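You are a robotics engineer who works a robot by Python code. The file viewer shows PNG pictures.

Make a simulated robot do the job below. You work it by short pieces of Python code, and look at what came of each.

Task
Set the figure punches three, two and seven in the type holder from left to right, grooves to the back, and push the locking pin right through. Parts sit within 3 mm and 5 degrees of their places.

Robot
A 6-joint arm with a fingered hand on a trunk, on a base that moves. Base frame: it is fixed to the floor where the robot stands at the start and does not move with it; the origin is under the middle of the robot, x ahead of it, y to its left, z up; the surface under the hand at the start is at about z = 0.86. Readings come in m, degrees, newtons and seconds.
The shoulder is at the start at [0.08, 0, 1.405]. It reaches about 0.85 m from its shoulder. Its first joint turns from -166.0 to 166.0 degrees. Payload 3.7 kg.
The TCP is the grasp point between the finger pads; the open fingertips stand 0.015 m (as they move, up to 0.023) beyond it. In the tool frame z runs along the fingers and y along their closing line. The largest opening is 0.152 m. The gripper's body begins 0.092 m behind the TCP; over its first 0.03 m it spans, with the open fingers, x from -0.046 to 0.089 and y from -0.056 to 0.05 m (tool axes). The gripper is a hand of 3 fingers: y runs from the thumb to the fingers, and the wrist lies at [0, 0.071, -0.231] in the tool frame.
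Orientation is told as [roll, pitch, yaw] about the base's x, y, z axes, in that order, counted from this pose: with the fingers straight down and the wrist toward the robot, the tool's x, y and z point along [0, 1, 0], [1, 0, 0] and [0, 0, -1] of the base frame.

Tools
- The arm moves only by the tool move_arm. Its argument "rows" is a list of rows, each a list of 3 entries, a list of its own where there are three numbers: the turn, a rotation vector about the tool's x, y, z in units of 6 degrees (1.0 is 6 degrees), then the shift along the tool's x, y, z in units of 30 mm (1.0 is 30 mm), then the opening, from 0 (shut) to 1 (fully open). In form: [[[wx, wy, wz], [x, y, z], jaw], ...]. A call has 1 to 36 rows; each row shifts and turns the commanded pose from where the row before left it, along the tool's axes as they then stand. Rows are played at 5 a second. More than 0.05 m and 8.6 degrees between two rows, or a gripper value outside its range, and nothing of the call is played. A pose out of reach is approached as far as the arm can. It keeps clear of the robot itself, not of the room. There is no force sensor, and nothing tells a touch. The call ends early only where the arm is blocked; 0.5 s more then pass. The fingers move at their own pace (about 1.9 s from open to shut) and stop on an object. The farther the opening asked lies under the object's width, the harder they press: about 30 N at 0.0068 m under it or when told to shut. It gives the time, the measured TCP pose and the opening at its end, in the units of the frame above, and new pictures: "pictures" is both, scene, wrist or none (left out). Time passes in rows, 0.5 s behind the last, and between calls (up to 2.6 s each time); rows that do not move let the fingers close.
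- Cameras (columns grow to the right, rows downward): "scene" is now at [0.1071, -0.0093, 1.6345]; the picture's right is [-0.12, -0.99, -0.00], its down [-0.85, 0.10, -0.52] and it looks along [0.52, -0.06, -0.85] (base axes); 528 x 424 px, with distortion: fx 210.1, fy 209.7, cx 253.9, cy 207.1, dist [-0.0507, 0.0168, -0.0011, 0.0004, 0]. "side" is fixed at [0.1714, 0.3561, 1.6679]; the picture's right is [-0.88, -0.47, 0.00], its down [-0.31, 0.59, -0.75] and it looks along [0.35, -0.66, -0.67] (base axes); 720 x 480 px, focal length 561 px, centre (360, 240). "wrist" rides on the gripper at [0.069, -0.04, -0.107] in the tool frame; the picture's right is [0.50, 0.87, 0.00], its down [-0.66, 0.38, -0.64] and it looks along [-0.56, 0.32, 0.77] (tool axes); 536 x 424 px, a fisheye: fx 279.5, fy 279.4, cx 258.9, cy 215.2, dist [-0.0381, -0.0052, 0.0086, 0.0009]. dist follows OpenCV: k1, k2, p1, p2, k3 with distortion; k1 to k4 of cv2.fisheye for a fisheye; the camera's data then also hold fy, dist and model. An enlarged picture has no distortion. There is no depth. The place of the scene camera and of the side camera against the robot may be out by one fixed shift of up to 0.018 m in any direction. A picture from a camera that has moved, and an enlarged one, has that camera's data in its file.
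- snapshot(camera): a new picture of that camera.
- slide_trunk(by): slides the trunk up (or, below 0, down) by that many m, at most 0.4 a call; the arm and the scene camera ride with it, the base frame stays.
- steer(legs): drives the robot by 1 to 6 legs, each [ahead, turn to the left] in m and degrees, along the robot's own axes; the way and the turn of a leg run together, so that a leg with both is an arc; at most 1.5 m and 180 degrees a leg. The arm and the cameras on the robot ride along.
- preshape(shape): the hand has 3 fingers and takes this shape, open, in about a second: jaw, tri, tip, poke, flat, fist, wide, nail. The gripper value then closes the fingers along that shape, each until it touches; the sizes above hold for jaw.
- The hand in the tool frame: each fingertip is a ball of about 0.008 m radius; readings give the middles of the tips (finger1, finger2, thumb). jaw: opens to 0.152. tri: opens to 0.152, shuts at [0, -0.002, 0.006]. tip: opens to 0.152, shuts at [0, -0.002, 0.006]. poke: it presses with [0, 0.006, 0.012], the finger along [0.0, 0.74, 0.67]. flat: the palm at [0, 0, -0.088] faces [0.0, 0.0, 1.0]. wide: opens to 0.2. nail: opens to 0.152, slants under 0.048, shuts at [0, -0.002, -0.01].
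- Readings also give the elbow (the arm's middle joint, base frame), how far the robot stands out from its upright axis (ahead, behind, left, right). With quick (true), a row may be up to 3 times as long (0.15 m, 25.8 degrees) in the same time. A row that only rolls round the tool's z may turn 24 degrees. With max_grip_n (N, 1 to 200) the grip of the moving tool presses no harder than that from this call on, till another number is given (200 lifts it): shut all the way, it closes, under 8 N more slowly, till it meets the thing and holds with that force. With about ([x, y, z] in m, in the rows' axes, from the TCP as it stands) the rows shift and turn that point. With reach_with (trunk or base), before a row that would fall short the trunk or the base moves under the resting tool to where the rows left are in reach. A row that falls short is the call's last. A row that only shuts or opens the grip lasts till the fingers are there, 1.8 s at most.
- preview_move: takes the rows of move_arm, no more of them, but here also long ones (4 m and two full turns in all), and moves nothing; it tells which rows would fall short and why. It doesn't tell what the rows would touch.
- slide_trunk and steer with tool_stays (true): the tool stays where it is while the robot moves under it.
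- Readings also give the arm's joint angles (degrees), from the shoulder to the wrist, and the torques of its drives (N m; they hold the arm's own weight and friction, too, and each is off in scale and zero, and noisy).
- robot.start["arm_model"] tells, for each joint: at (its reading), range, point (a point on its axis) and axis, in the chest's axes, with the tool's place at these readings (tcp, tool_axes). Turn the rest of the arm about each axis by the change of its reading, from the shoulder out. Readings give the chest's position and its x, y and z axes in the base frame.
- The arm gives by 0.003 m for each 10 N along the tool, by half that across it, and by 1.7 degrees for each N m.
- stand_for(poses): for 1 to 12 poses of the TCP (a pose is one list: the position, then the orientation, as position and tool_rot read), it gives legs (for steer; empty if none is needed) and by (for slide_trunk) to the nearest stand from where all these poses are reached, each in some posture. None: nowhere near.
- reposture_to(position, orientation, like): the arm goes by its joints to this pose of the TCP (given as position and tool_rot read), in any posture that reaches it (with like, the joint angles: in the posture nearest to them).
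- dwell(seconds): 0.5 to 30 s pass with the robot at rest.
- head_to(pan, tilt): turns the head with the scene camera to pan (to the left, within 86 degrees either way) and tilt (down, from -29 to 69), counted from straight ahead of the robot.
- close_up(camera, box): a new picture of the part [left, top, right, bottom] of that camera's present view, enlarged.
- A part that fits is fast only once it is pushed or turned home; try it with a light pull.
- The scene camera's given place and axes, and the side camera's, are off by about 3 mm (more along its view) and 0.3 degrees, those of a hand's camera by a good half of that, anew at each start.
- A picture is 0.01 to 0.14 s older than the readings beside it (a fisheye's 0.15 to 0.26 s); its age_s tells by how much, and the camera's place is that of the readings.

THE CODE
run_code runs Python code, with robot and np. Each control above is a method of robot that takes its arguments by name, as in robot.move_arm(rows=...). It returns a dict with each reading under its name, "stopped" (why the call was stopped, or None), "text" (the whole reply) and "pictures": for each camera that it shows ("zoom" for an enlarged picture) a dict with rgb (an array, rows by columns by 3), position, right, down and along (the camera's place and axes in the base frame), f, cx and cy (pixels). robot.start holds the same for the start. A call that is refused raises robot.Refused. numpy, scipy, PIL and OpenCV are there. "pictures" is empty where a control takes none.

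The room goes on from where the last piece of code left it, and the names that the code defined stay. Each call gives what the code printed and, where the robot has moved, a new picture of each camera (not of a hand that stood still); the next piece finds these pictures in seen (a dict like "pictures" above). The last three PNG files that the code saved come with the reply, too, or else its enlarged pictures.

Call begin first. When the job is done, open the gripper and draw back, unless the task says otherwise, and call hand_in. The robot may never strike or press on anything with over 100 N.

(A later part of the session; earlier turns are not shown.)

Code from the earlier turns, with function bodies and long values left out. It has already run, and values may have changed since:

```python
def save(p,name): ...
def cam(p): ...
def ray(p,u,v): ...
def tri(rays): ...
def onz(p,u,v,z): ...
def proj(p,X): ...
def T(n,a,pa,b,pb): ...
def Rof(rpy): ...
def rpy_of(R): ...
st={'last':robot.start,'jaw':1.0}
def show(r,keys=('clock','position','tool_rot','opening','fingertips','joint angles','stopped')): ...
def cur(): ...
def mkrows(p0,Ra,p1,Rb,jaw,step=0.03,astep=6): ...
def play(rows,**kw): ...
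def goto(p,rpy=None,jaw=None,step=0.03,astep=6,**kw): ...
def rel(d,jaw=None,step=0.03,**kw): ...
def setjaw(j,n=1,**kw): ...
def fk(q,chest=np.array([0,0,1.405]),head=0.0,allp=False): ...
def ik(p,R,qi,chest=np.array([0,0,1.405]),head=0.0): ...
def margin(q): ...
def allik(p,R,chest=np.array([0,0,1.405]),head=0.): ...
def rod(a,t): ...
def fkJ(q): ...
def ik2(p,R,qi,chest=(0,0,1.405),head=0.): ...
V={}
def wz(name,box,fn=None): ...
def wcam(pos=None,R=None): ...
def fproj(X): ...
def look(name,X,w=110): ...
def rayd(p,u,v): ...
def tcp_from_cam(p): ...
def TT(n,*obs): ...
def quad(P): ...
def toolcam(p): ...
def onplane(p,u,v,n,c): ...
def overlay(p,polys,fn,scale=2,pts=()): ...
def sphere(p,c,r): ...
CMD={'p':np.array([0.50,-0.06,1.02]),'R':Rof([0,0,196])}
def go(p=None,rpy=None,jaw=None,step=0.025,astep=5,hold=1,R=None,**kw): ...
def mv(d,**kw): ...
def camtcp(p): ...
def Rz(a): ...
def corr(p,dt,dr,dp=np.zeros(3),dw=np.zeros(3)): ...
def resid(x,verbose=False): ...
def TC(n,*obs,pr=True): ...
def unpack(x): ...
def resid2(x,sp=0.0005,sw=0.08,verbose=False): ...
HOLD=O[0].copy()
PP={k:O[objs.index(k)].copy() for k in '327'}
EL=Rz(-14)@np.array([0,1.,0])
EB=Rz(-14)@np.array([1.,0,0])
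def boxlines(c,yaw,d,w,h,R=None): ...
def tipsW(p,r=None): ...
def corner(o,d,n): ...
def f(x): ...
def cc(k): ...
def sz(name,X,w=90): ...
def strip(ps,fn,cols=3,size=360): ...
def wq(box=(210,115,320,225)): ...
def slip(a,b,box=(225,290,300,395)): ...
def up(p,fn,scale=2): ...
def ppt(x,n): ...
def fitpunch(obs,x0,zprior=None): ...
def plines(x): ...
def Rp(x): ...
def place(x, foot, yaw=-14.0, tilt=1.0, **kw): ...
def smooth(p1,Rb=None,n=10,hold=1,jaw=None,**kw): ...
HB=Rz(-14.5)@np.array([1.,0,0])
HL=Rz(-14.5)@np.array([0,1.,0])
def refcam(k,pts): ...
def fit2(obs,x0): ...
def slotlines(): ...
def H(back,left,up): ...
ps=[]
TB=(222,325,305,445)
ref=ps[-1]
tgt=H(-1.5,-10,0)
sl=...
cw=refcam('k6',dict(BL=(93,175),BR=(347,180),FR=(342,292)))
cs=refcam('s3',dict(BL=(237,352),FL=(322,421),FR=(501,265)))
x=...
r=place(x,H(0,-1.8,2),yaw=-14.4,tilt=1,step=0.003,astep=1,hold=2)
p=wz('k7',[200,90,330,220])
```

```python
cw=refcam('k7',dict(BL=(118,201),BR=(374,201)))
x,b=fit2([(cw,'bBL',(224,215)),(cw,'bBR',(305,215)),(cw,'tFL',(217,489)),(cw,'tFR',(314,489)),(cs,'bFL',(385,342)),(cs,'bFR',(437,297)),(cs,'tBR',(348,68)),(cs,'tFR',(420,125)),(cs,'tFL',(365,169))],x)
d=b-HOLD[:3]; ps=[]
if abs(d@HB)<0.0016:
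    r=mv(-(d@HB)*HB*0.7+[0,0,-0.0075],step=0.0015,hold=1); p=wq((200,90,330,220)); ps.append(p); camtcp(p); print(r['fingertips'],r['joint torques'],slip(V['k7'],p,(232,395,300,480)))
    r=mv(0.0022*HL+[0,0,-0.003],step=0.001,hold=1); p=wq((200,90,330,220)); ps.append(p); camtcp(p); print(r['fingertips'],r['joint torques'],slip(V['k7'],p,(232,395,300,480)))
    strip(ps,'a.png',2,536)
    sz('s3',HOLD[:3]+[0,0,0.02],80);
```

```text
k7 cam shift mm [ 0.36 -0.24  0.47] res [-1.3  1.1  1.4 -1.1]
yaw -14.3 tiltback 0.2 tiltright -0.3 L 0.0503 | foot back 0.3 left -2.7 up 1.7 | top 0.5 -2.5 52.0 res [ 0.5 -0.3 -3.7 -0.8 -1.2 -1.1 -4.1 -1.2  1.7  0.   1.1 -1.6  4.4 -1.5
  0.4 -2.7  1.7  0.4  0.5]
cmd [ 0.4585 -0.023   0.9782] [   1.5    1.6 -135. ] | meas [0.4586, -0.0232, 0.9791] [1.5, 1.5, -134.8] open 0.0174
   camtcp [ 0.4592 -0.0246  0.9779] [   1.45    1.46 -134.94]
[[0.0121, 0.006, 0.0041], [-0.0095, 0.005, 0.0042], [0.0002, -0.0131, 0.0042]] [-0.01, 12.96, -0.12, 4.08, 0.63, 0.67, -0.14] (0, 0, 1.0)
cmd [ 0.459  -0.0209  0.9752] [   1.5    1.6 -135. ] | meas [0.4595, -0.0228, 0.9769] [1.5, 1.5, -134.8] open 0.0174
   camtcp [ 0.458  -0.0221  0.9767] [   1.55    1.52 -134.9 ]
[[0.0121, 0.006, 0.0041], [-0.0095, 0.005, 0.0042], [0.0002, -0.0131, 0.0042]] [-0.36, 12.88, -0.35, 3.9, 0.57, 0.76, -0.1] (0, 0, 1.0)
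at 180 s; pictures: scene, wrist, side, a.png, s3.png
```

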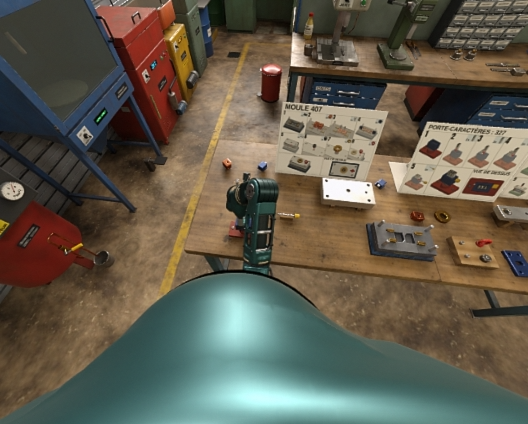

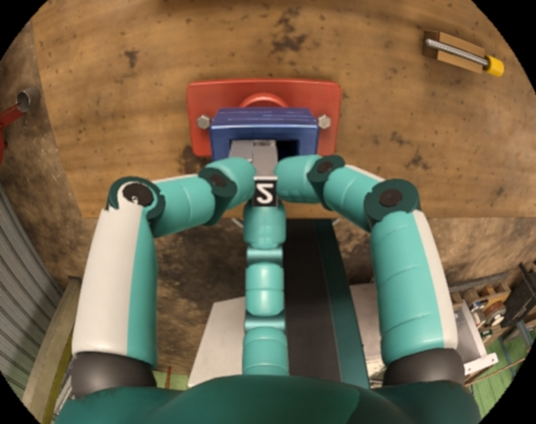

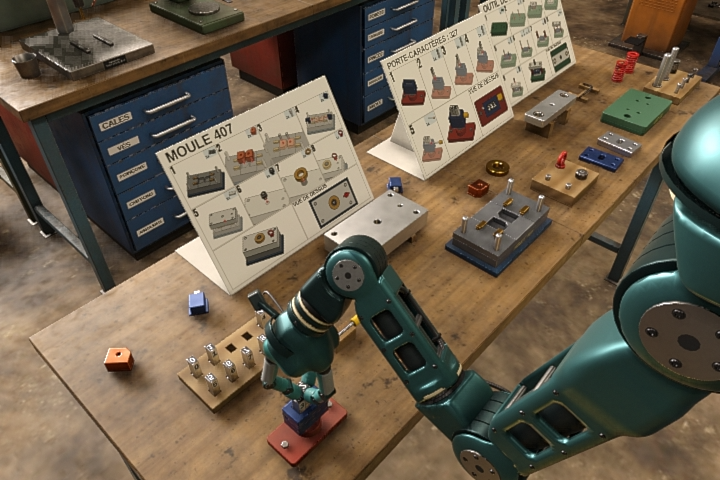

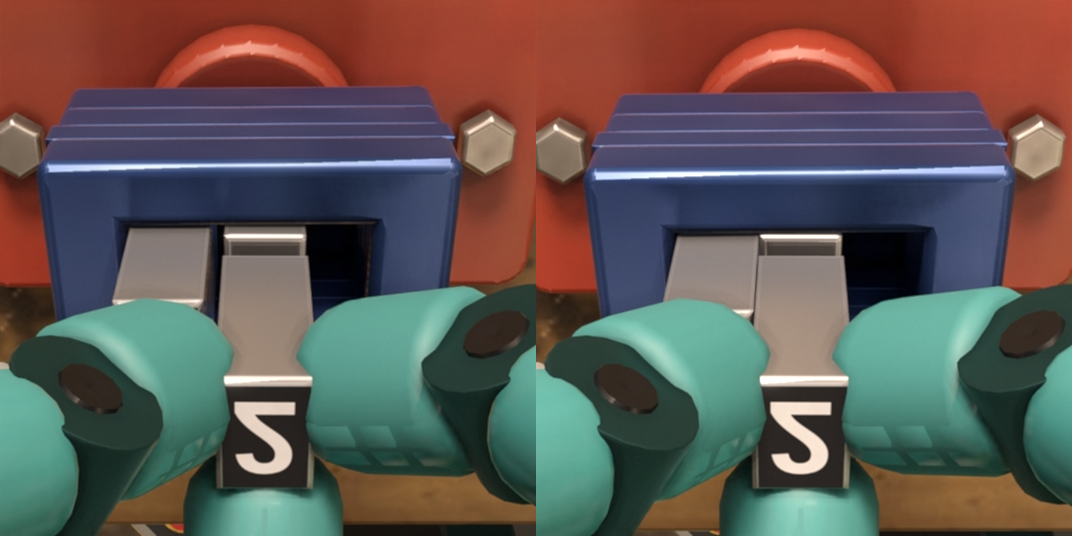

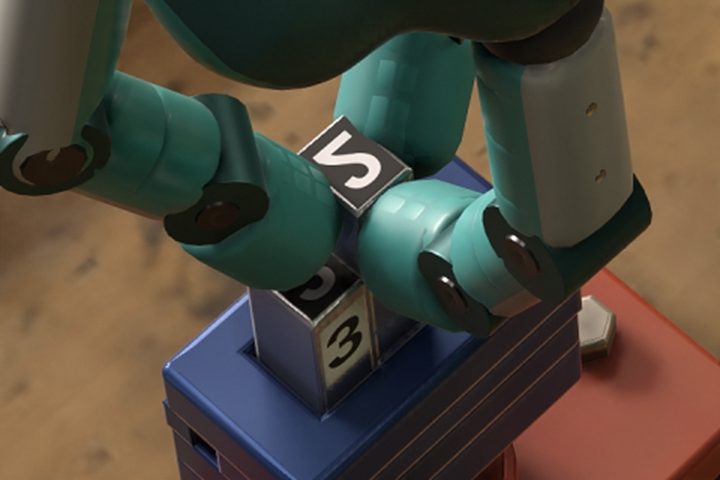

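```python
ps=[]
r=mv(0.0006*HL+[0,0,-0.002],step=0.001,hold=1); p=wq((200,90,330,220)); ps.append(p); camtcp(p); print(r['fingertips'],r['joint torques'])
r=setjaw(0.128,4); print(r['opening'],r['fingertips']); ps.append(wq((200,90,330,220)))
strip(ps,'a.png',2,536)
sz('s3',HOLD[:3]+[0,0,0.02],80);
```

```text
cmd [ 0.4592 -0.0203  0.9732] [   1.5    1.6 -135. ] | meas [0.4583, -0.0209, 0.9729] [1.5, 1.5, -134.8] open 0.0174
   camtcp [ 0.4579 -0.0211  0.9733] [   1.45    1.51 -134.92]
[[0.0121, 0.006, 0.0041], [-0.0095, 0.005, 0.0042], [0.0002, -0.0131, 0.0042]] [0.01, 12.74, -0.13, 3.84, 0.68, 0.6, -0.14]
0.0192 [[0.0128, 0.0086, 0.0039], [-0.0103, 0.0059, 0.0044], [-0.0007, -0.0157, 0.004]]
at 183 s; pictures: scene, wrist, side, a.png, s3.png
```

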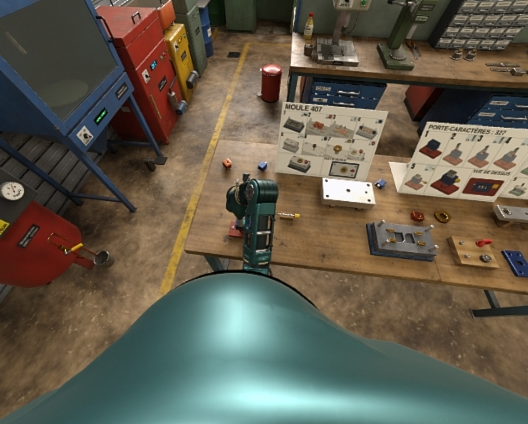

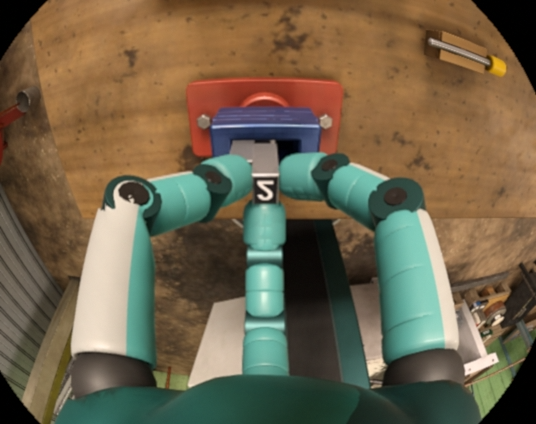

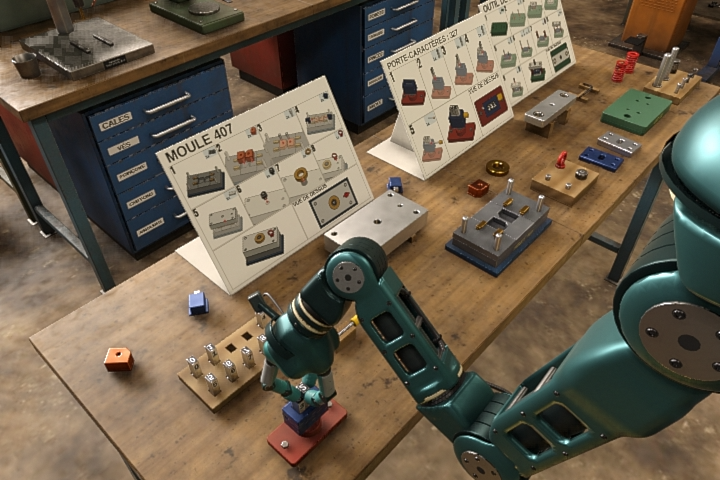

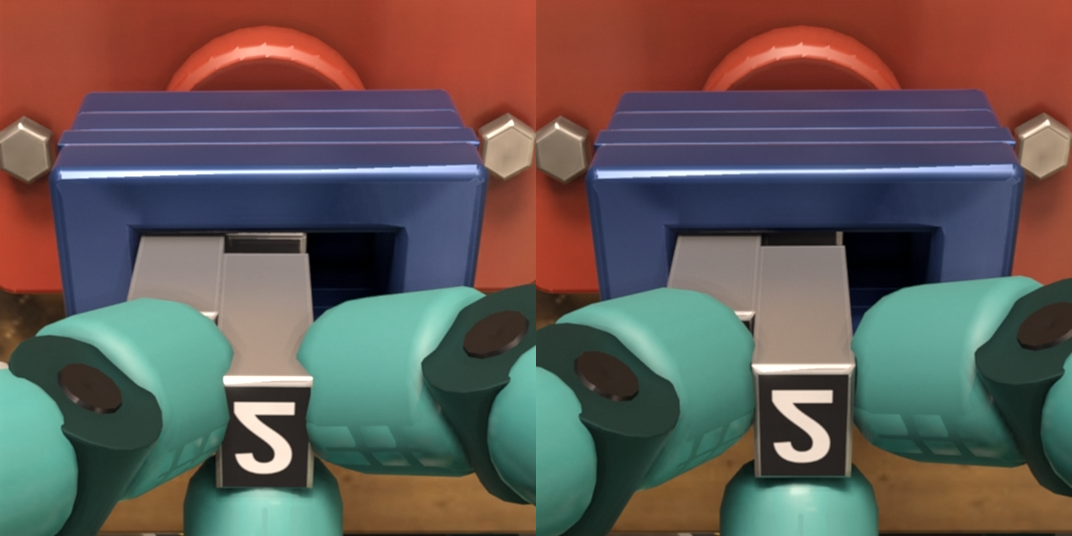

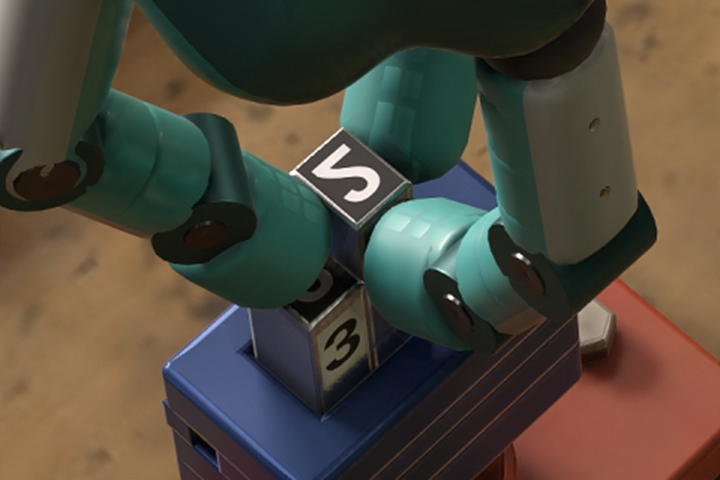

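```python
ps=[]
r=setjaw(0.152,4); print(r['opening'],r['fingertips']); ps.append(wq((200,90,330,220)))
r=mv([0,0,0.004],step=0.002,hold=2); print(r['fingertips']); ps.append(wq((200,90,330,220)))
strip(ps,'a.png',2,536)
sz('s3',HOLD[:3]+[0,0,0.02],80);
```

```text
0.0228 [[0.0128, 0.0086, 0.0035], [-0.0115, 0.0054, 0.0041], [-0.0003, -0.0164, 0.0041]]
cmd [ 0.4592 -0.0203  0.9772] [   1.5    1.6 -135. ] | meas [0.4593, -0.0197, 0.9792] [1.5, 1.5, -134.8] open 0.0226
[[0.0169, 0.0088, 0.0068], [-0.0171, 0.0097, 0.0065], [0.0, -0.0191, 0.0064]]
at 185 s; pictures: scene, wrist, side, a.png, s3.png
```

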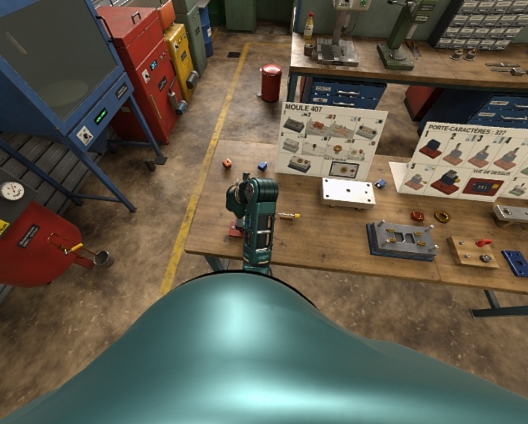

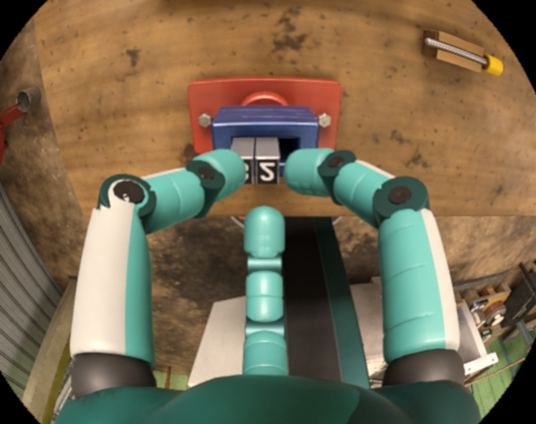

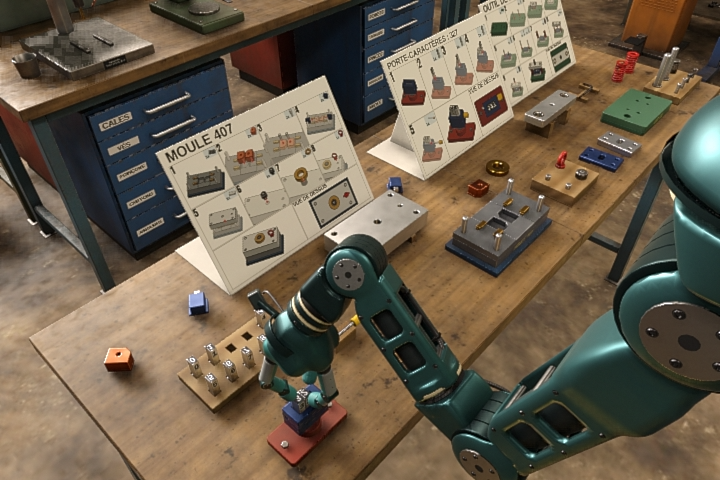

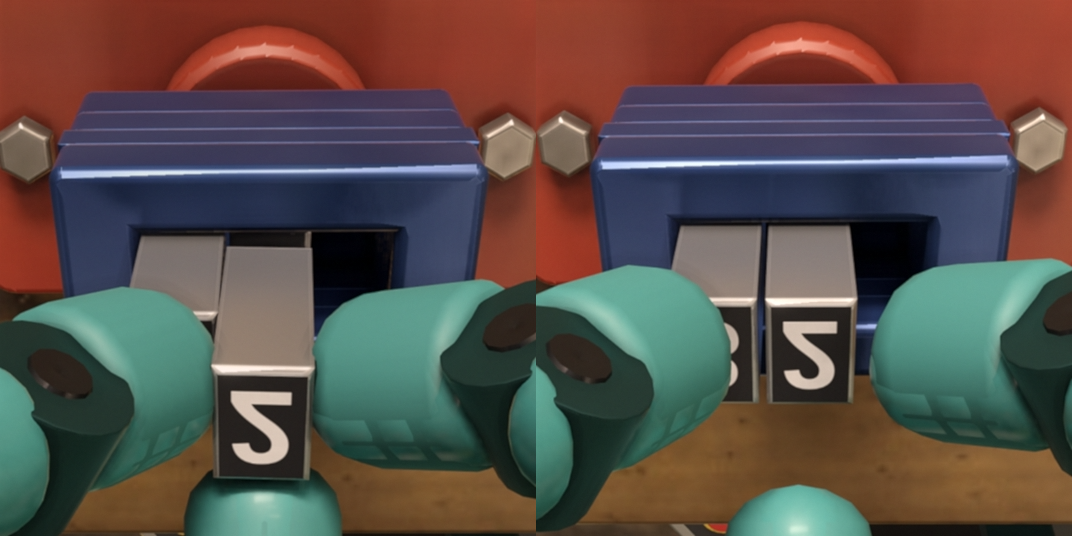

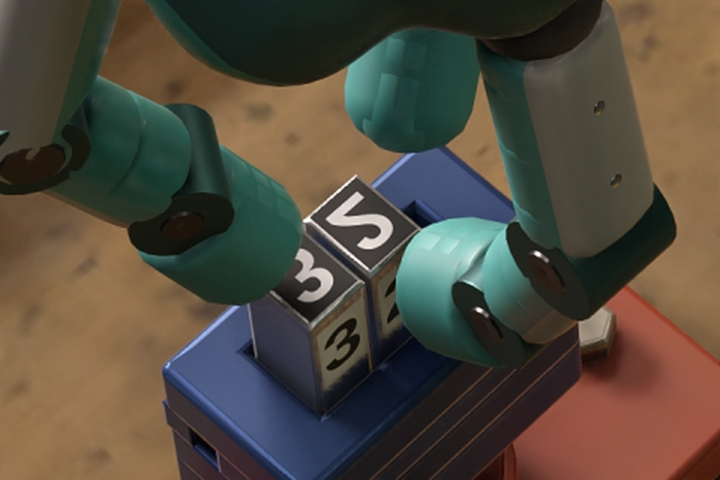

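```python
r=mv([0,0,0.012],step=0.004,hold=0)
t=H(-18,-6,0); go([t[0],t[1],0.995],[0,0,226],jaw=0.4,step=0.01,hold=4)
p=look('k8',H(0,0,8),90); camtcp(p)
cw=cc('k8')
overlay(cw,slotlines(),'a.png')
```

```text
cmd [ 0.4592 -0.0203  0.9892] [   1.5    1.6 -135. ] | meas [0.4595, -0.0219, 0.9904] [1.6, 1.4, -134.9] open 0.0234
cmd [ 0.4425 -0.0238  0.995 ] [   0.    0. -134.] | meas [0.4433, -0.0246, 0.9956] [0.1, -0.2, -133.9] open 0.0608
   camtcp [ 0.4416 -0.0249  0.9961] [   0.07   -0.27 -133.86]
at 187 s; pictures: scene, wrist, side, k8.png, a.png
```

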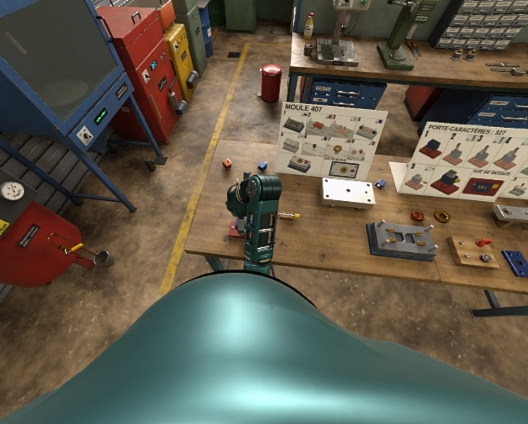

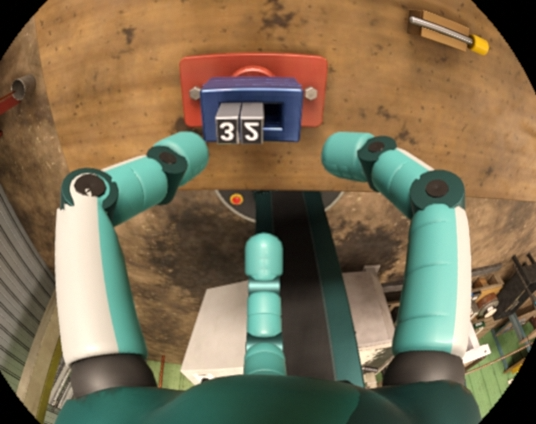

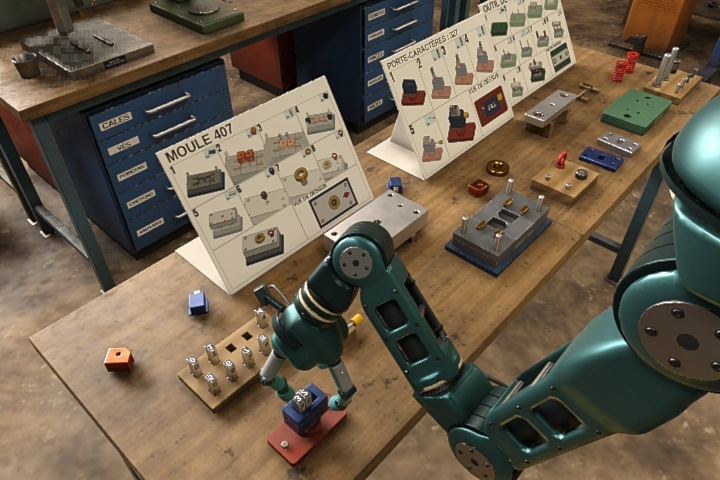

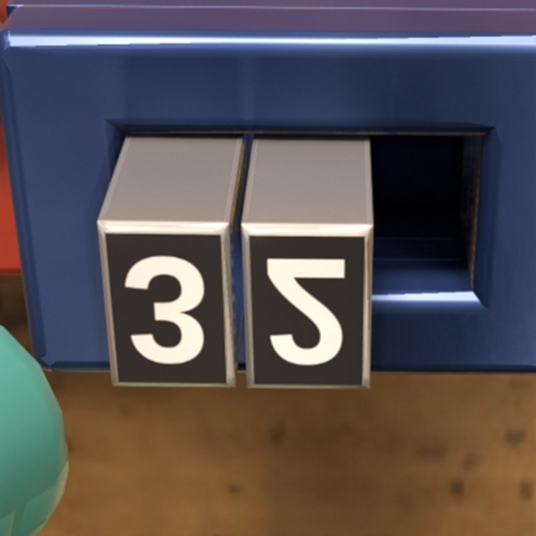

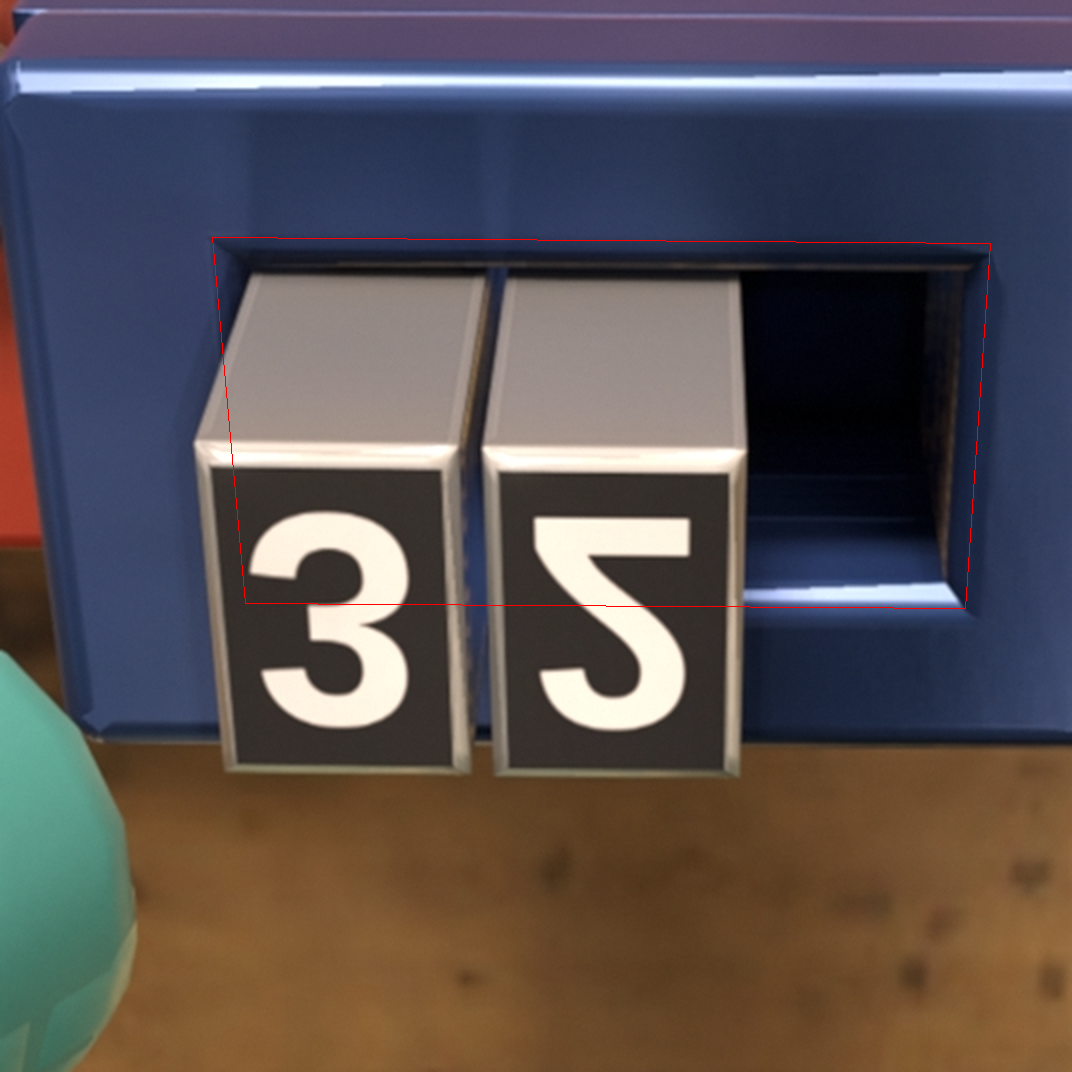

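```python
g=PP['7'][:3]-0.0015*EB
smooth(CMD['p']+[0,0,0.005],n=2,hold=0,jaw=0.132)
smooth([g[0],g[1],0.985],Rof([0,0,226]),n=12,hold=0)
smooth([g[0],g[1],0.937],n=7,hold=3); print(st['last']['joint angles'])
p=wz('g8',[200,110,330,240]); camtcp(p); q=cc('g8')
overlay(q,[(l,'yellow') for l in boxlines(PP['7'][:3],-14,.0156,.0115,0.037)]+[(sphere(q,t,0.008),'red') for t in tipsW(p)],'g8.png')
```

```text
cmd [ 0.4425 -0.0238  1.    ] [   0.    0. -134.] | meas [0.444, -0.0245, 0.9984] [0.1, -0.2, -133.9] open 0.0244 [[0.0189, 0.011, 0.0058], [-0.0179, 0.0097, 0.006], [-0.0001, -0.0201, 0.0058]]
cmd [ 0.6093 -0.0708  0.985 ] [   0.    0. -134.] | meas [0.6093, -0.0723, 0.985] [0.1, -0.2, -133.9] open 0.0192 [[0.0169, 0.0092, 0.0063], [-0.0148, 0.0085, 0.0065], [0.0001, -0.0175, 0.0062]]
cmd [ 0.6093 -0.0708  0.937 ] [   0.    0. -134.] | meas [0.6091, -0.0712, 0.9374] [0.1, -0.2, -133.9] open 0.0192 [[0.0169, 0.0092, 0.0063], [-0.0148, 0.0085, 0.0065], [0.0001, -0.0175, 0.0062]]
[14.2, 37.1, 0.0, 67.8, 34.0, -83.6, 122.3]
   camtcp [ 0.6097 -0.0712  0.938 ] [   0.08   -0.17 -133.89]
at 193 s; pictures: scene, wrist, side, g8.png
```

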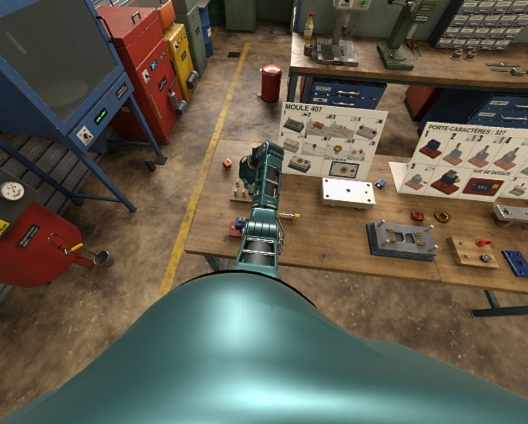

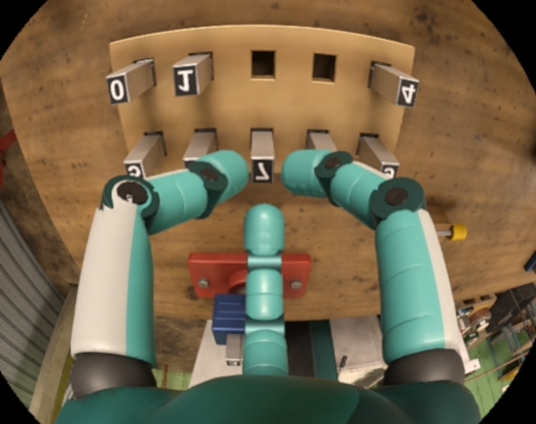

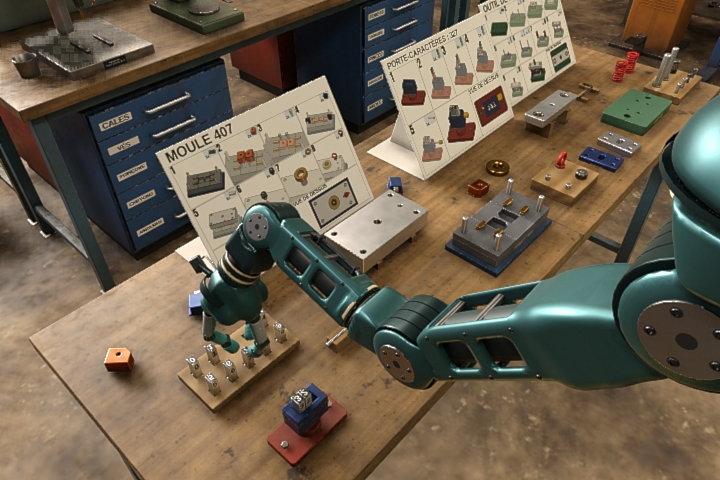

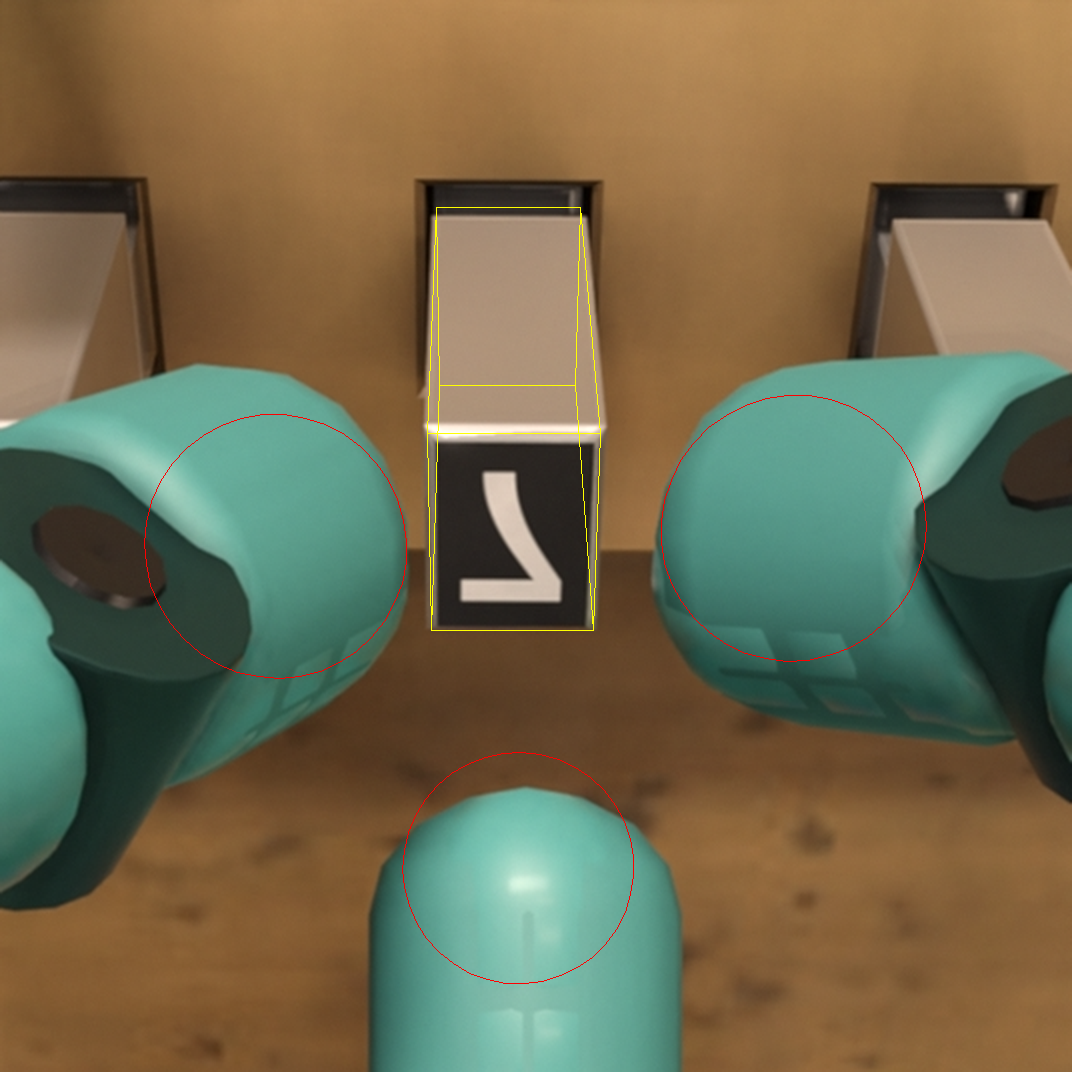

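```python
ps=[]
t=CMD['p']+0.0008*EL-0.0008*EB
r=go([t[0],t[1],0.9135],step=0.004,hold=2); ps.append(wq()); camtcp(ps[-1])
r=setjaw(0.085,6); print(r['opening'],r['fingertips']); ps.append(wq()); camtcp(ps[-1])
strip(ps+[ref],'a.png',3,480)
sz('s2',[0.61,-0.071,0.91],80);
```

```text
cmd [ 0.6087 -0.0698  0.9135] [   0.    0. -134.] | meas [0.6084, -0.0706, 0.9146] [0.1, -0.2, -133.9] open 0.0192
   camtcp [ 0.6089 -0.0704  0.9129] [   0.09   -0.25 -133.81]
0.0161 [[0.0113, 0.0059, 0.0042], [-0.0035, 0.0029, 0.0005], [0.0, -0.0137, 0.0047]]
   camtcp [ 0.6088 -0.0707  0.9125] [   0.07   -0.25 -133.83]
at 197 s; pictures: scene, wrist, side, a.png, s2.png
```

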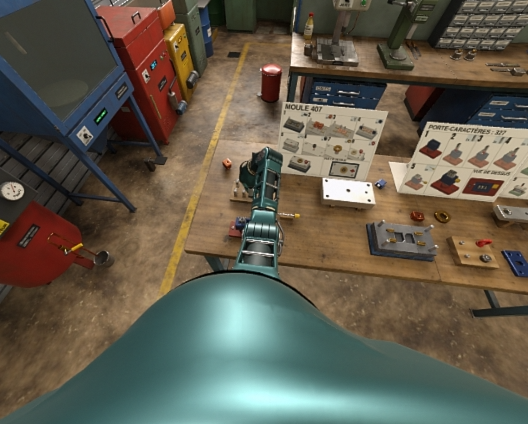

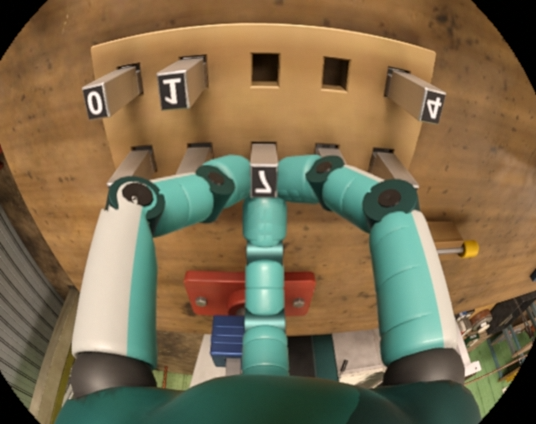

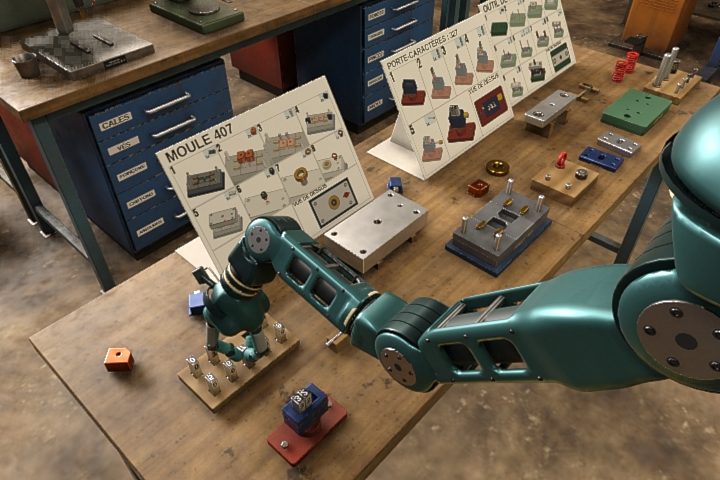

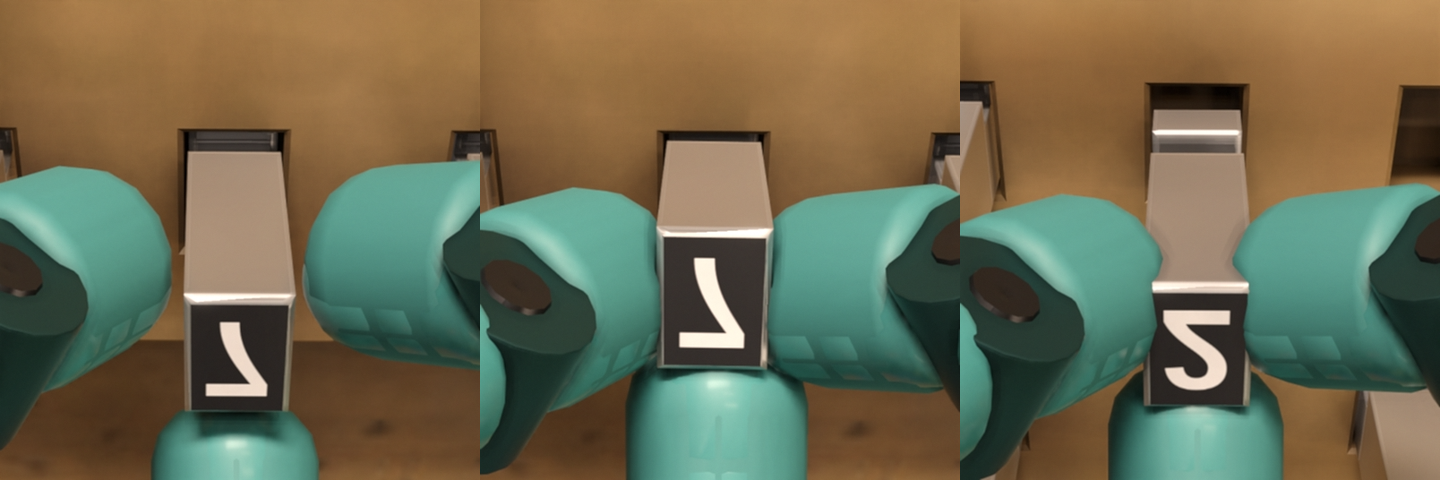

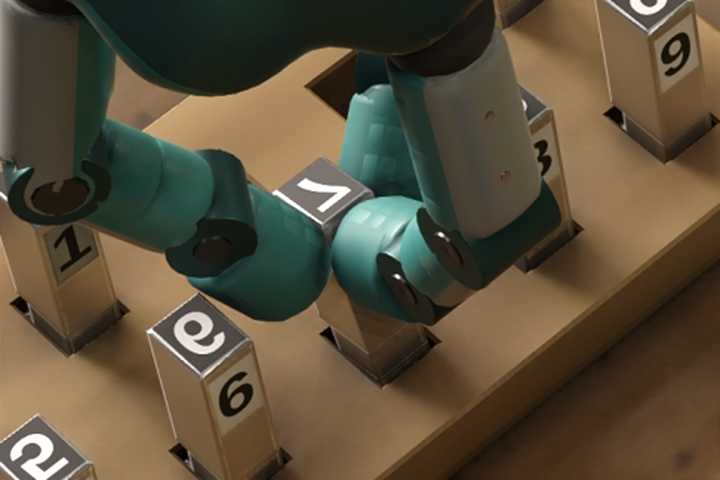

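```python
ps=[]
r=setjaw(0.14,8); print(r['opening'],r['fingertips']); ps.append(wq())
r=mv(0.0022*EB+[0,0,0.0005],step=0.002,hold=3); print(r['fingertips']); ps.append(wq()); camtcp(ps[-1])
strip(ps,'a.png',2,480)
```

```text
0.0218 [[0.0125, 0.0082, 0.0035], [-0.0059, 0.0039, 0.001], [0.0, -0.0168, 0.0056]]
cmd [ 0.6109 -0.0703  0.914 ] [   0.    0. -134.] | meas [0.6104, -0.0702, 0.9143] [0.1, -0.2, -133.9] open 0.0218
[[0.0125, 0.0082, 0.0035], [-0.0059, 0.0039, 0.001], [0.0, -0.0168, 0.0056]]
   camtcp [ 0.6099 -0.0727  0.9142] [   0.09   -0.17 -133.94]
at 200 s; pictures: scene, wrist, side, a.png
```

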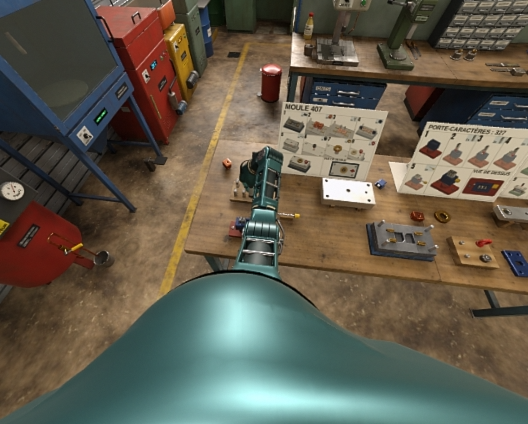

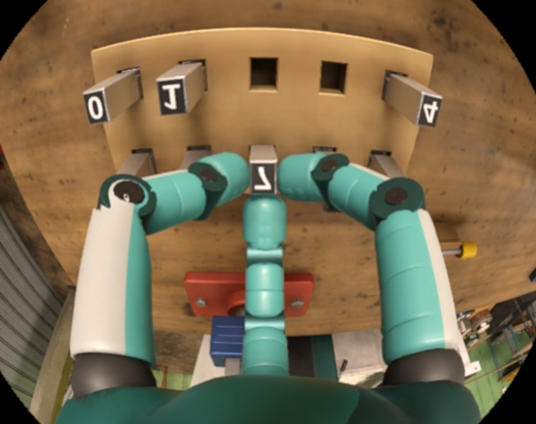

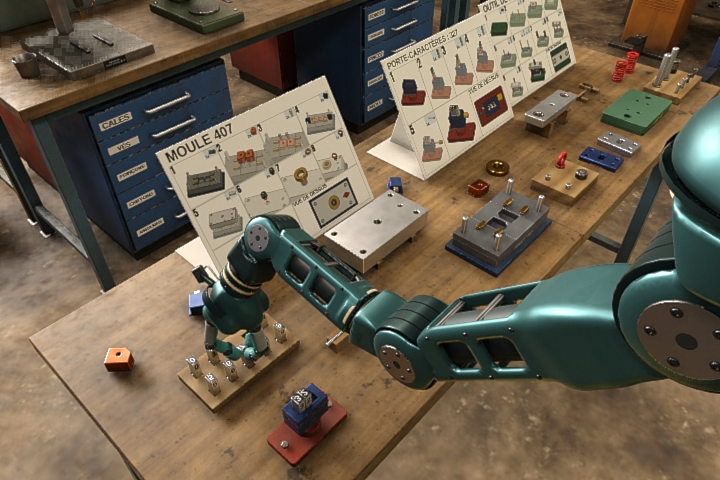

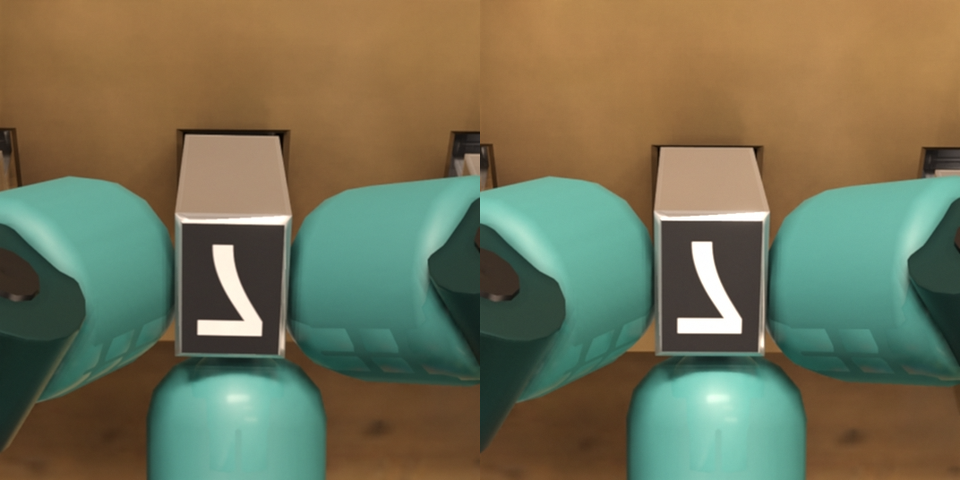

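```python
ps=[]
r=mv(-0.005*EB,step=0.0015,hold=2); print(r['fingertips']); ps.append(wq())
r=mv(-0.004*EB,step=0.0015,hold=2); print(r['fingertips']); ps.append(wq())
strip(ps,'a.png',2,480)
sz('s2',[0.61,-0.071,0.91],80);
```

```text
cmd [ 0.606  -0.0691  0.914 ] [   0.    0. -134.] | meas [0.6054, -0.0705, 0.9149] [0.1, -0.2, -133.9] open 0.0218
[[0.0125, 0.0082, 0.0035], [-0.0059, 0.0039, 0.001], [0.0, -0.0168, 0.0056]]
cmd [ 0.6022 -0.0682  0.914 ] [   0.    0. -134.] | meas [0.6022, -0.0692, 0.9137] [0.1, -0.2, -133.9] open 0.0218
[[0.0125, 0.0082, 0.0035], [-0.0059, 0.0039, 0.001], [0.0, -0.0168, 0.0056]]
at 203 s; pictures: scene, wrist, side, a.png, s2.png
```

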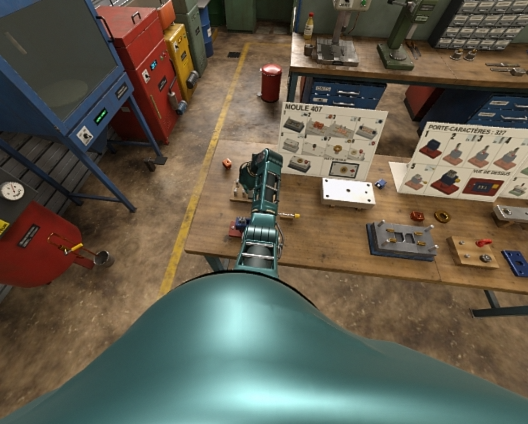

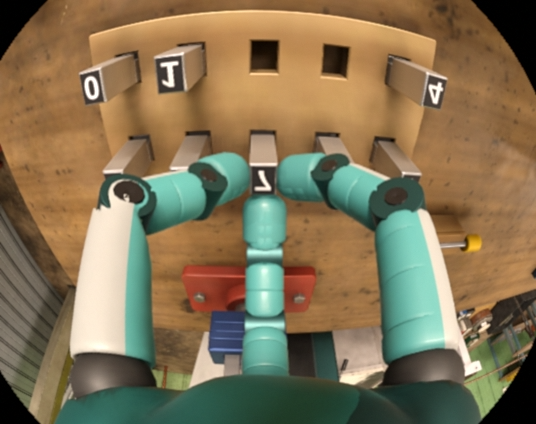

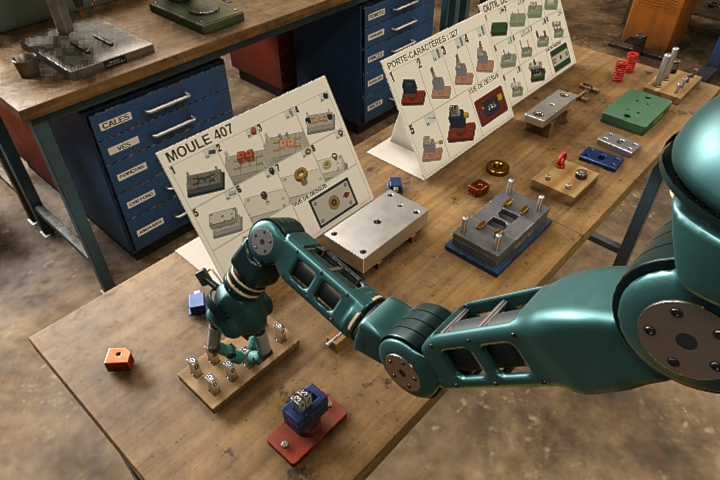

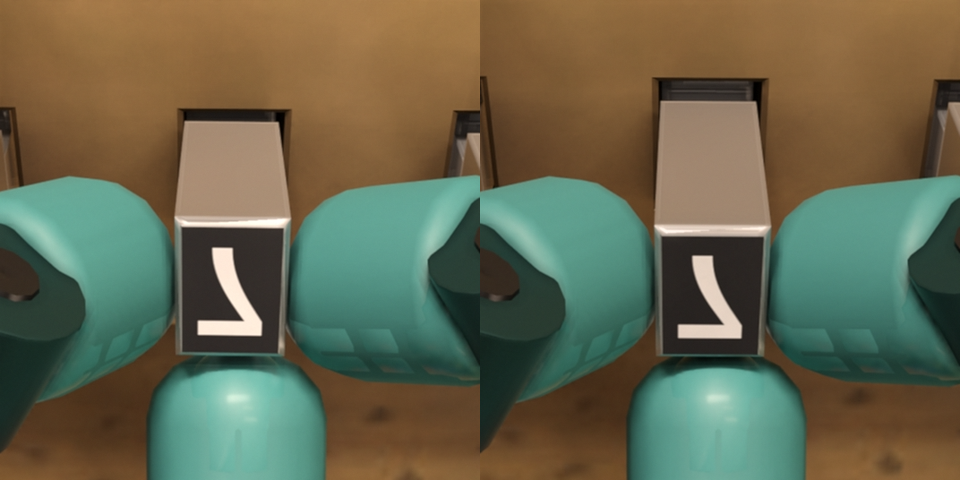

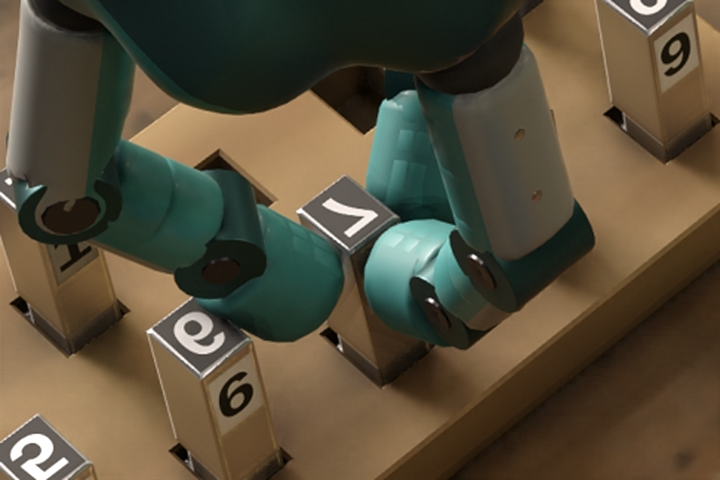

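```python
ps=[]
r=mv(-0.001*EB+[0,0,0.003],step=0.002,hold=1); ps.append(wq())
r=setjaw(0.165,3); print(r['opening'],r['fingertips']); ps.append(wq())
r=mv([0,0,0.022],step=0.004,hold=1); print(r['fingertips'])
r=setjaw(0.25,3); print(r['opening'],r['fingertips'])
t=PP['7'][:3]+0.0002*EB+0.0006*EL
r=go([t[0],t[1],0.937],jaw=0.138,step=0.004,hold=6); print(r['fingertips']); ps.append(wq()); camtcp(ps[-1])
strip(ps,'a.png',3,480)
```

```text
cmd [ 0.6012 -0.0679  0.917 ] [   0.    0. -134.] | meas [0.6005, -0.069, 0.9179] [0.2, -0.2, -133.9] open 0.0221
0.0238 [[0.017, 0.0098, 0.0058], [-0.0154, 0.0091, 0.0063], [-0.0001, -0.0196, 0.0058]]
cmd [ 0.6012 -0.0679  0.939 ] [   0.    0. -134.] | meas [0.6004, -0.0691, 0.9405] [0.2, -0.2, -133.9] open 0.0244
[[0.017, 0.0098, 0.0058], [-0.0188, 0.0099, 0.0065], [-0.0004, -0.021, 0.0061]]
0.0384 [[0.0227, 0.0132, 0.0056], [-0.0246, 0.0144, 0.0056], [0.0001, -0.027, 0.0057]]
cmd [ 0.6111 -0.0706  0.937 ] [   0.    0. -134.] | meas [0.6109, -0.071, 0.9379] [0.1, -0.2, -133.9] open 0.0206
[[0.0161, 0.009, 0.0055], [-0.0163, 0.0089, 0.0058], [-0.0001, -0.0189, 0.0062]]
   camtcp [ 0.6098 -0.0716  0.937 ] [   0.11   -0.25 -133.92]
at 209 s; pictures: scene, wrist, side, a.png
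```

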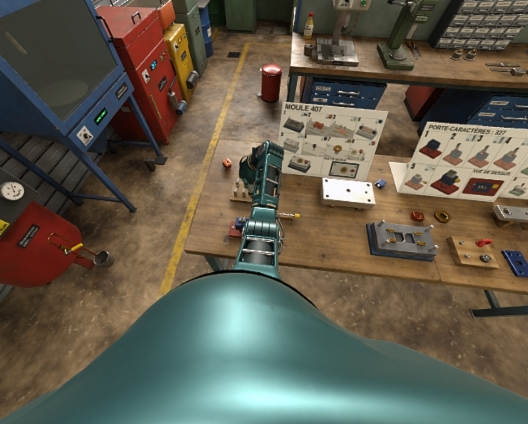

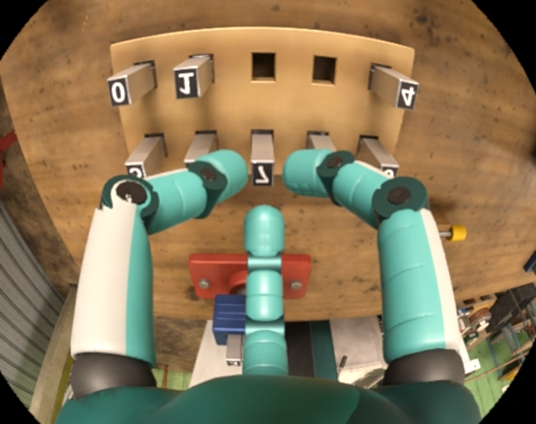

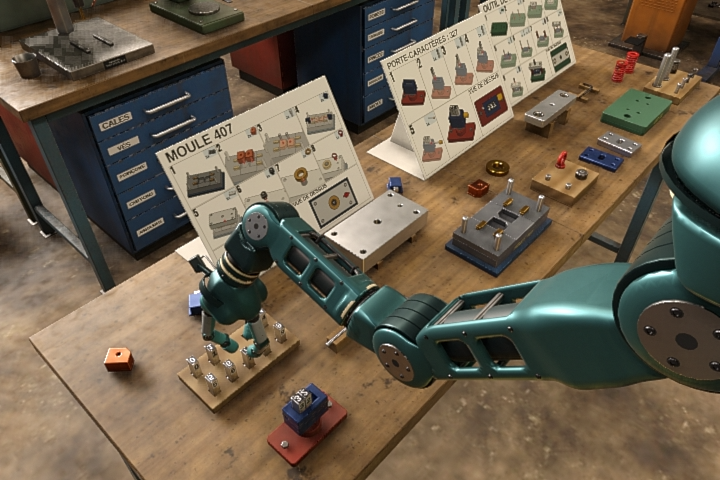

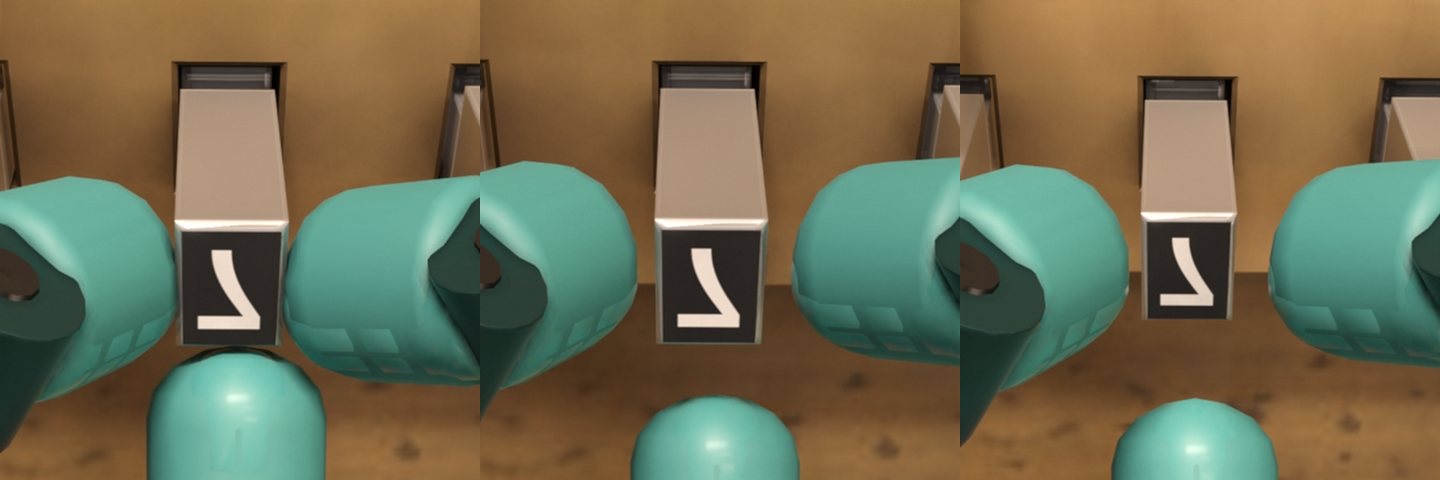

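```python
ps=[]
t=CMD['p']+0.0011*EL
r=go([t[0],t[1],0.914],step=0.004,hold=2); ps.append(wq()); camtcp(ps[-1]); print(r['fingertips'])
strip(ps,'a.png',1,480)
```

```text
cmd [ 0.6114 -0.0695  0.914 ] [   0.    0. -134.] | meas [0.6101, -0.0704, 0.9163] [0.1, -0.2, -133.9] open 0.0206
   camtcp [ 0.6103 -0.0697  0.9158] [   0.05   -0.28 -133.86]
[[0.0161, 0.009, 0.0055], [-0.0163, 0.0089, 0.0058], [-0.0001, -0.0189, 0.0062]]
at 211 s; pictures: scene, wrist, side, a.png
```

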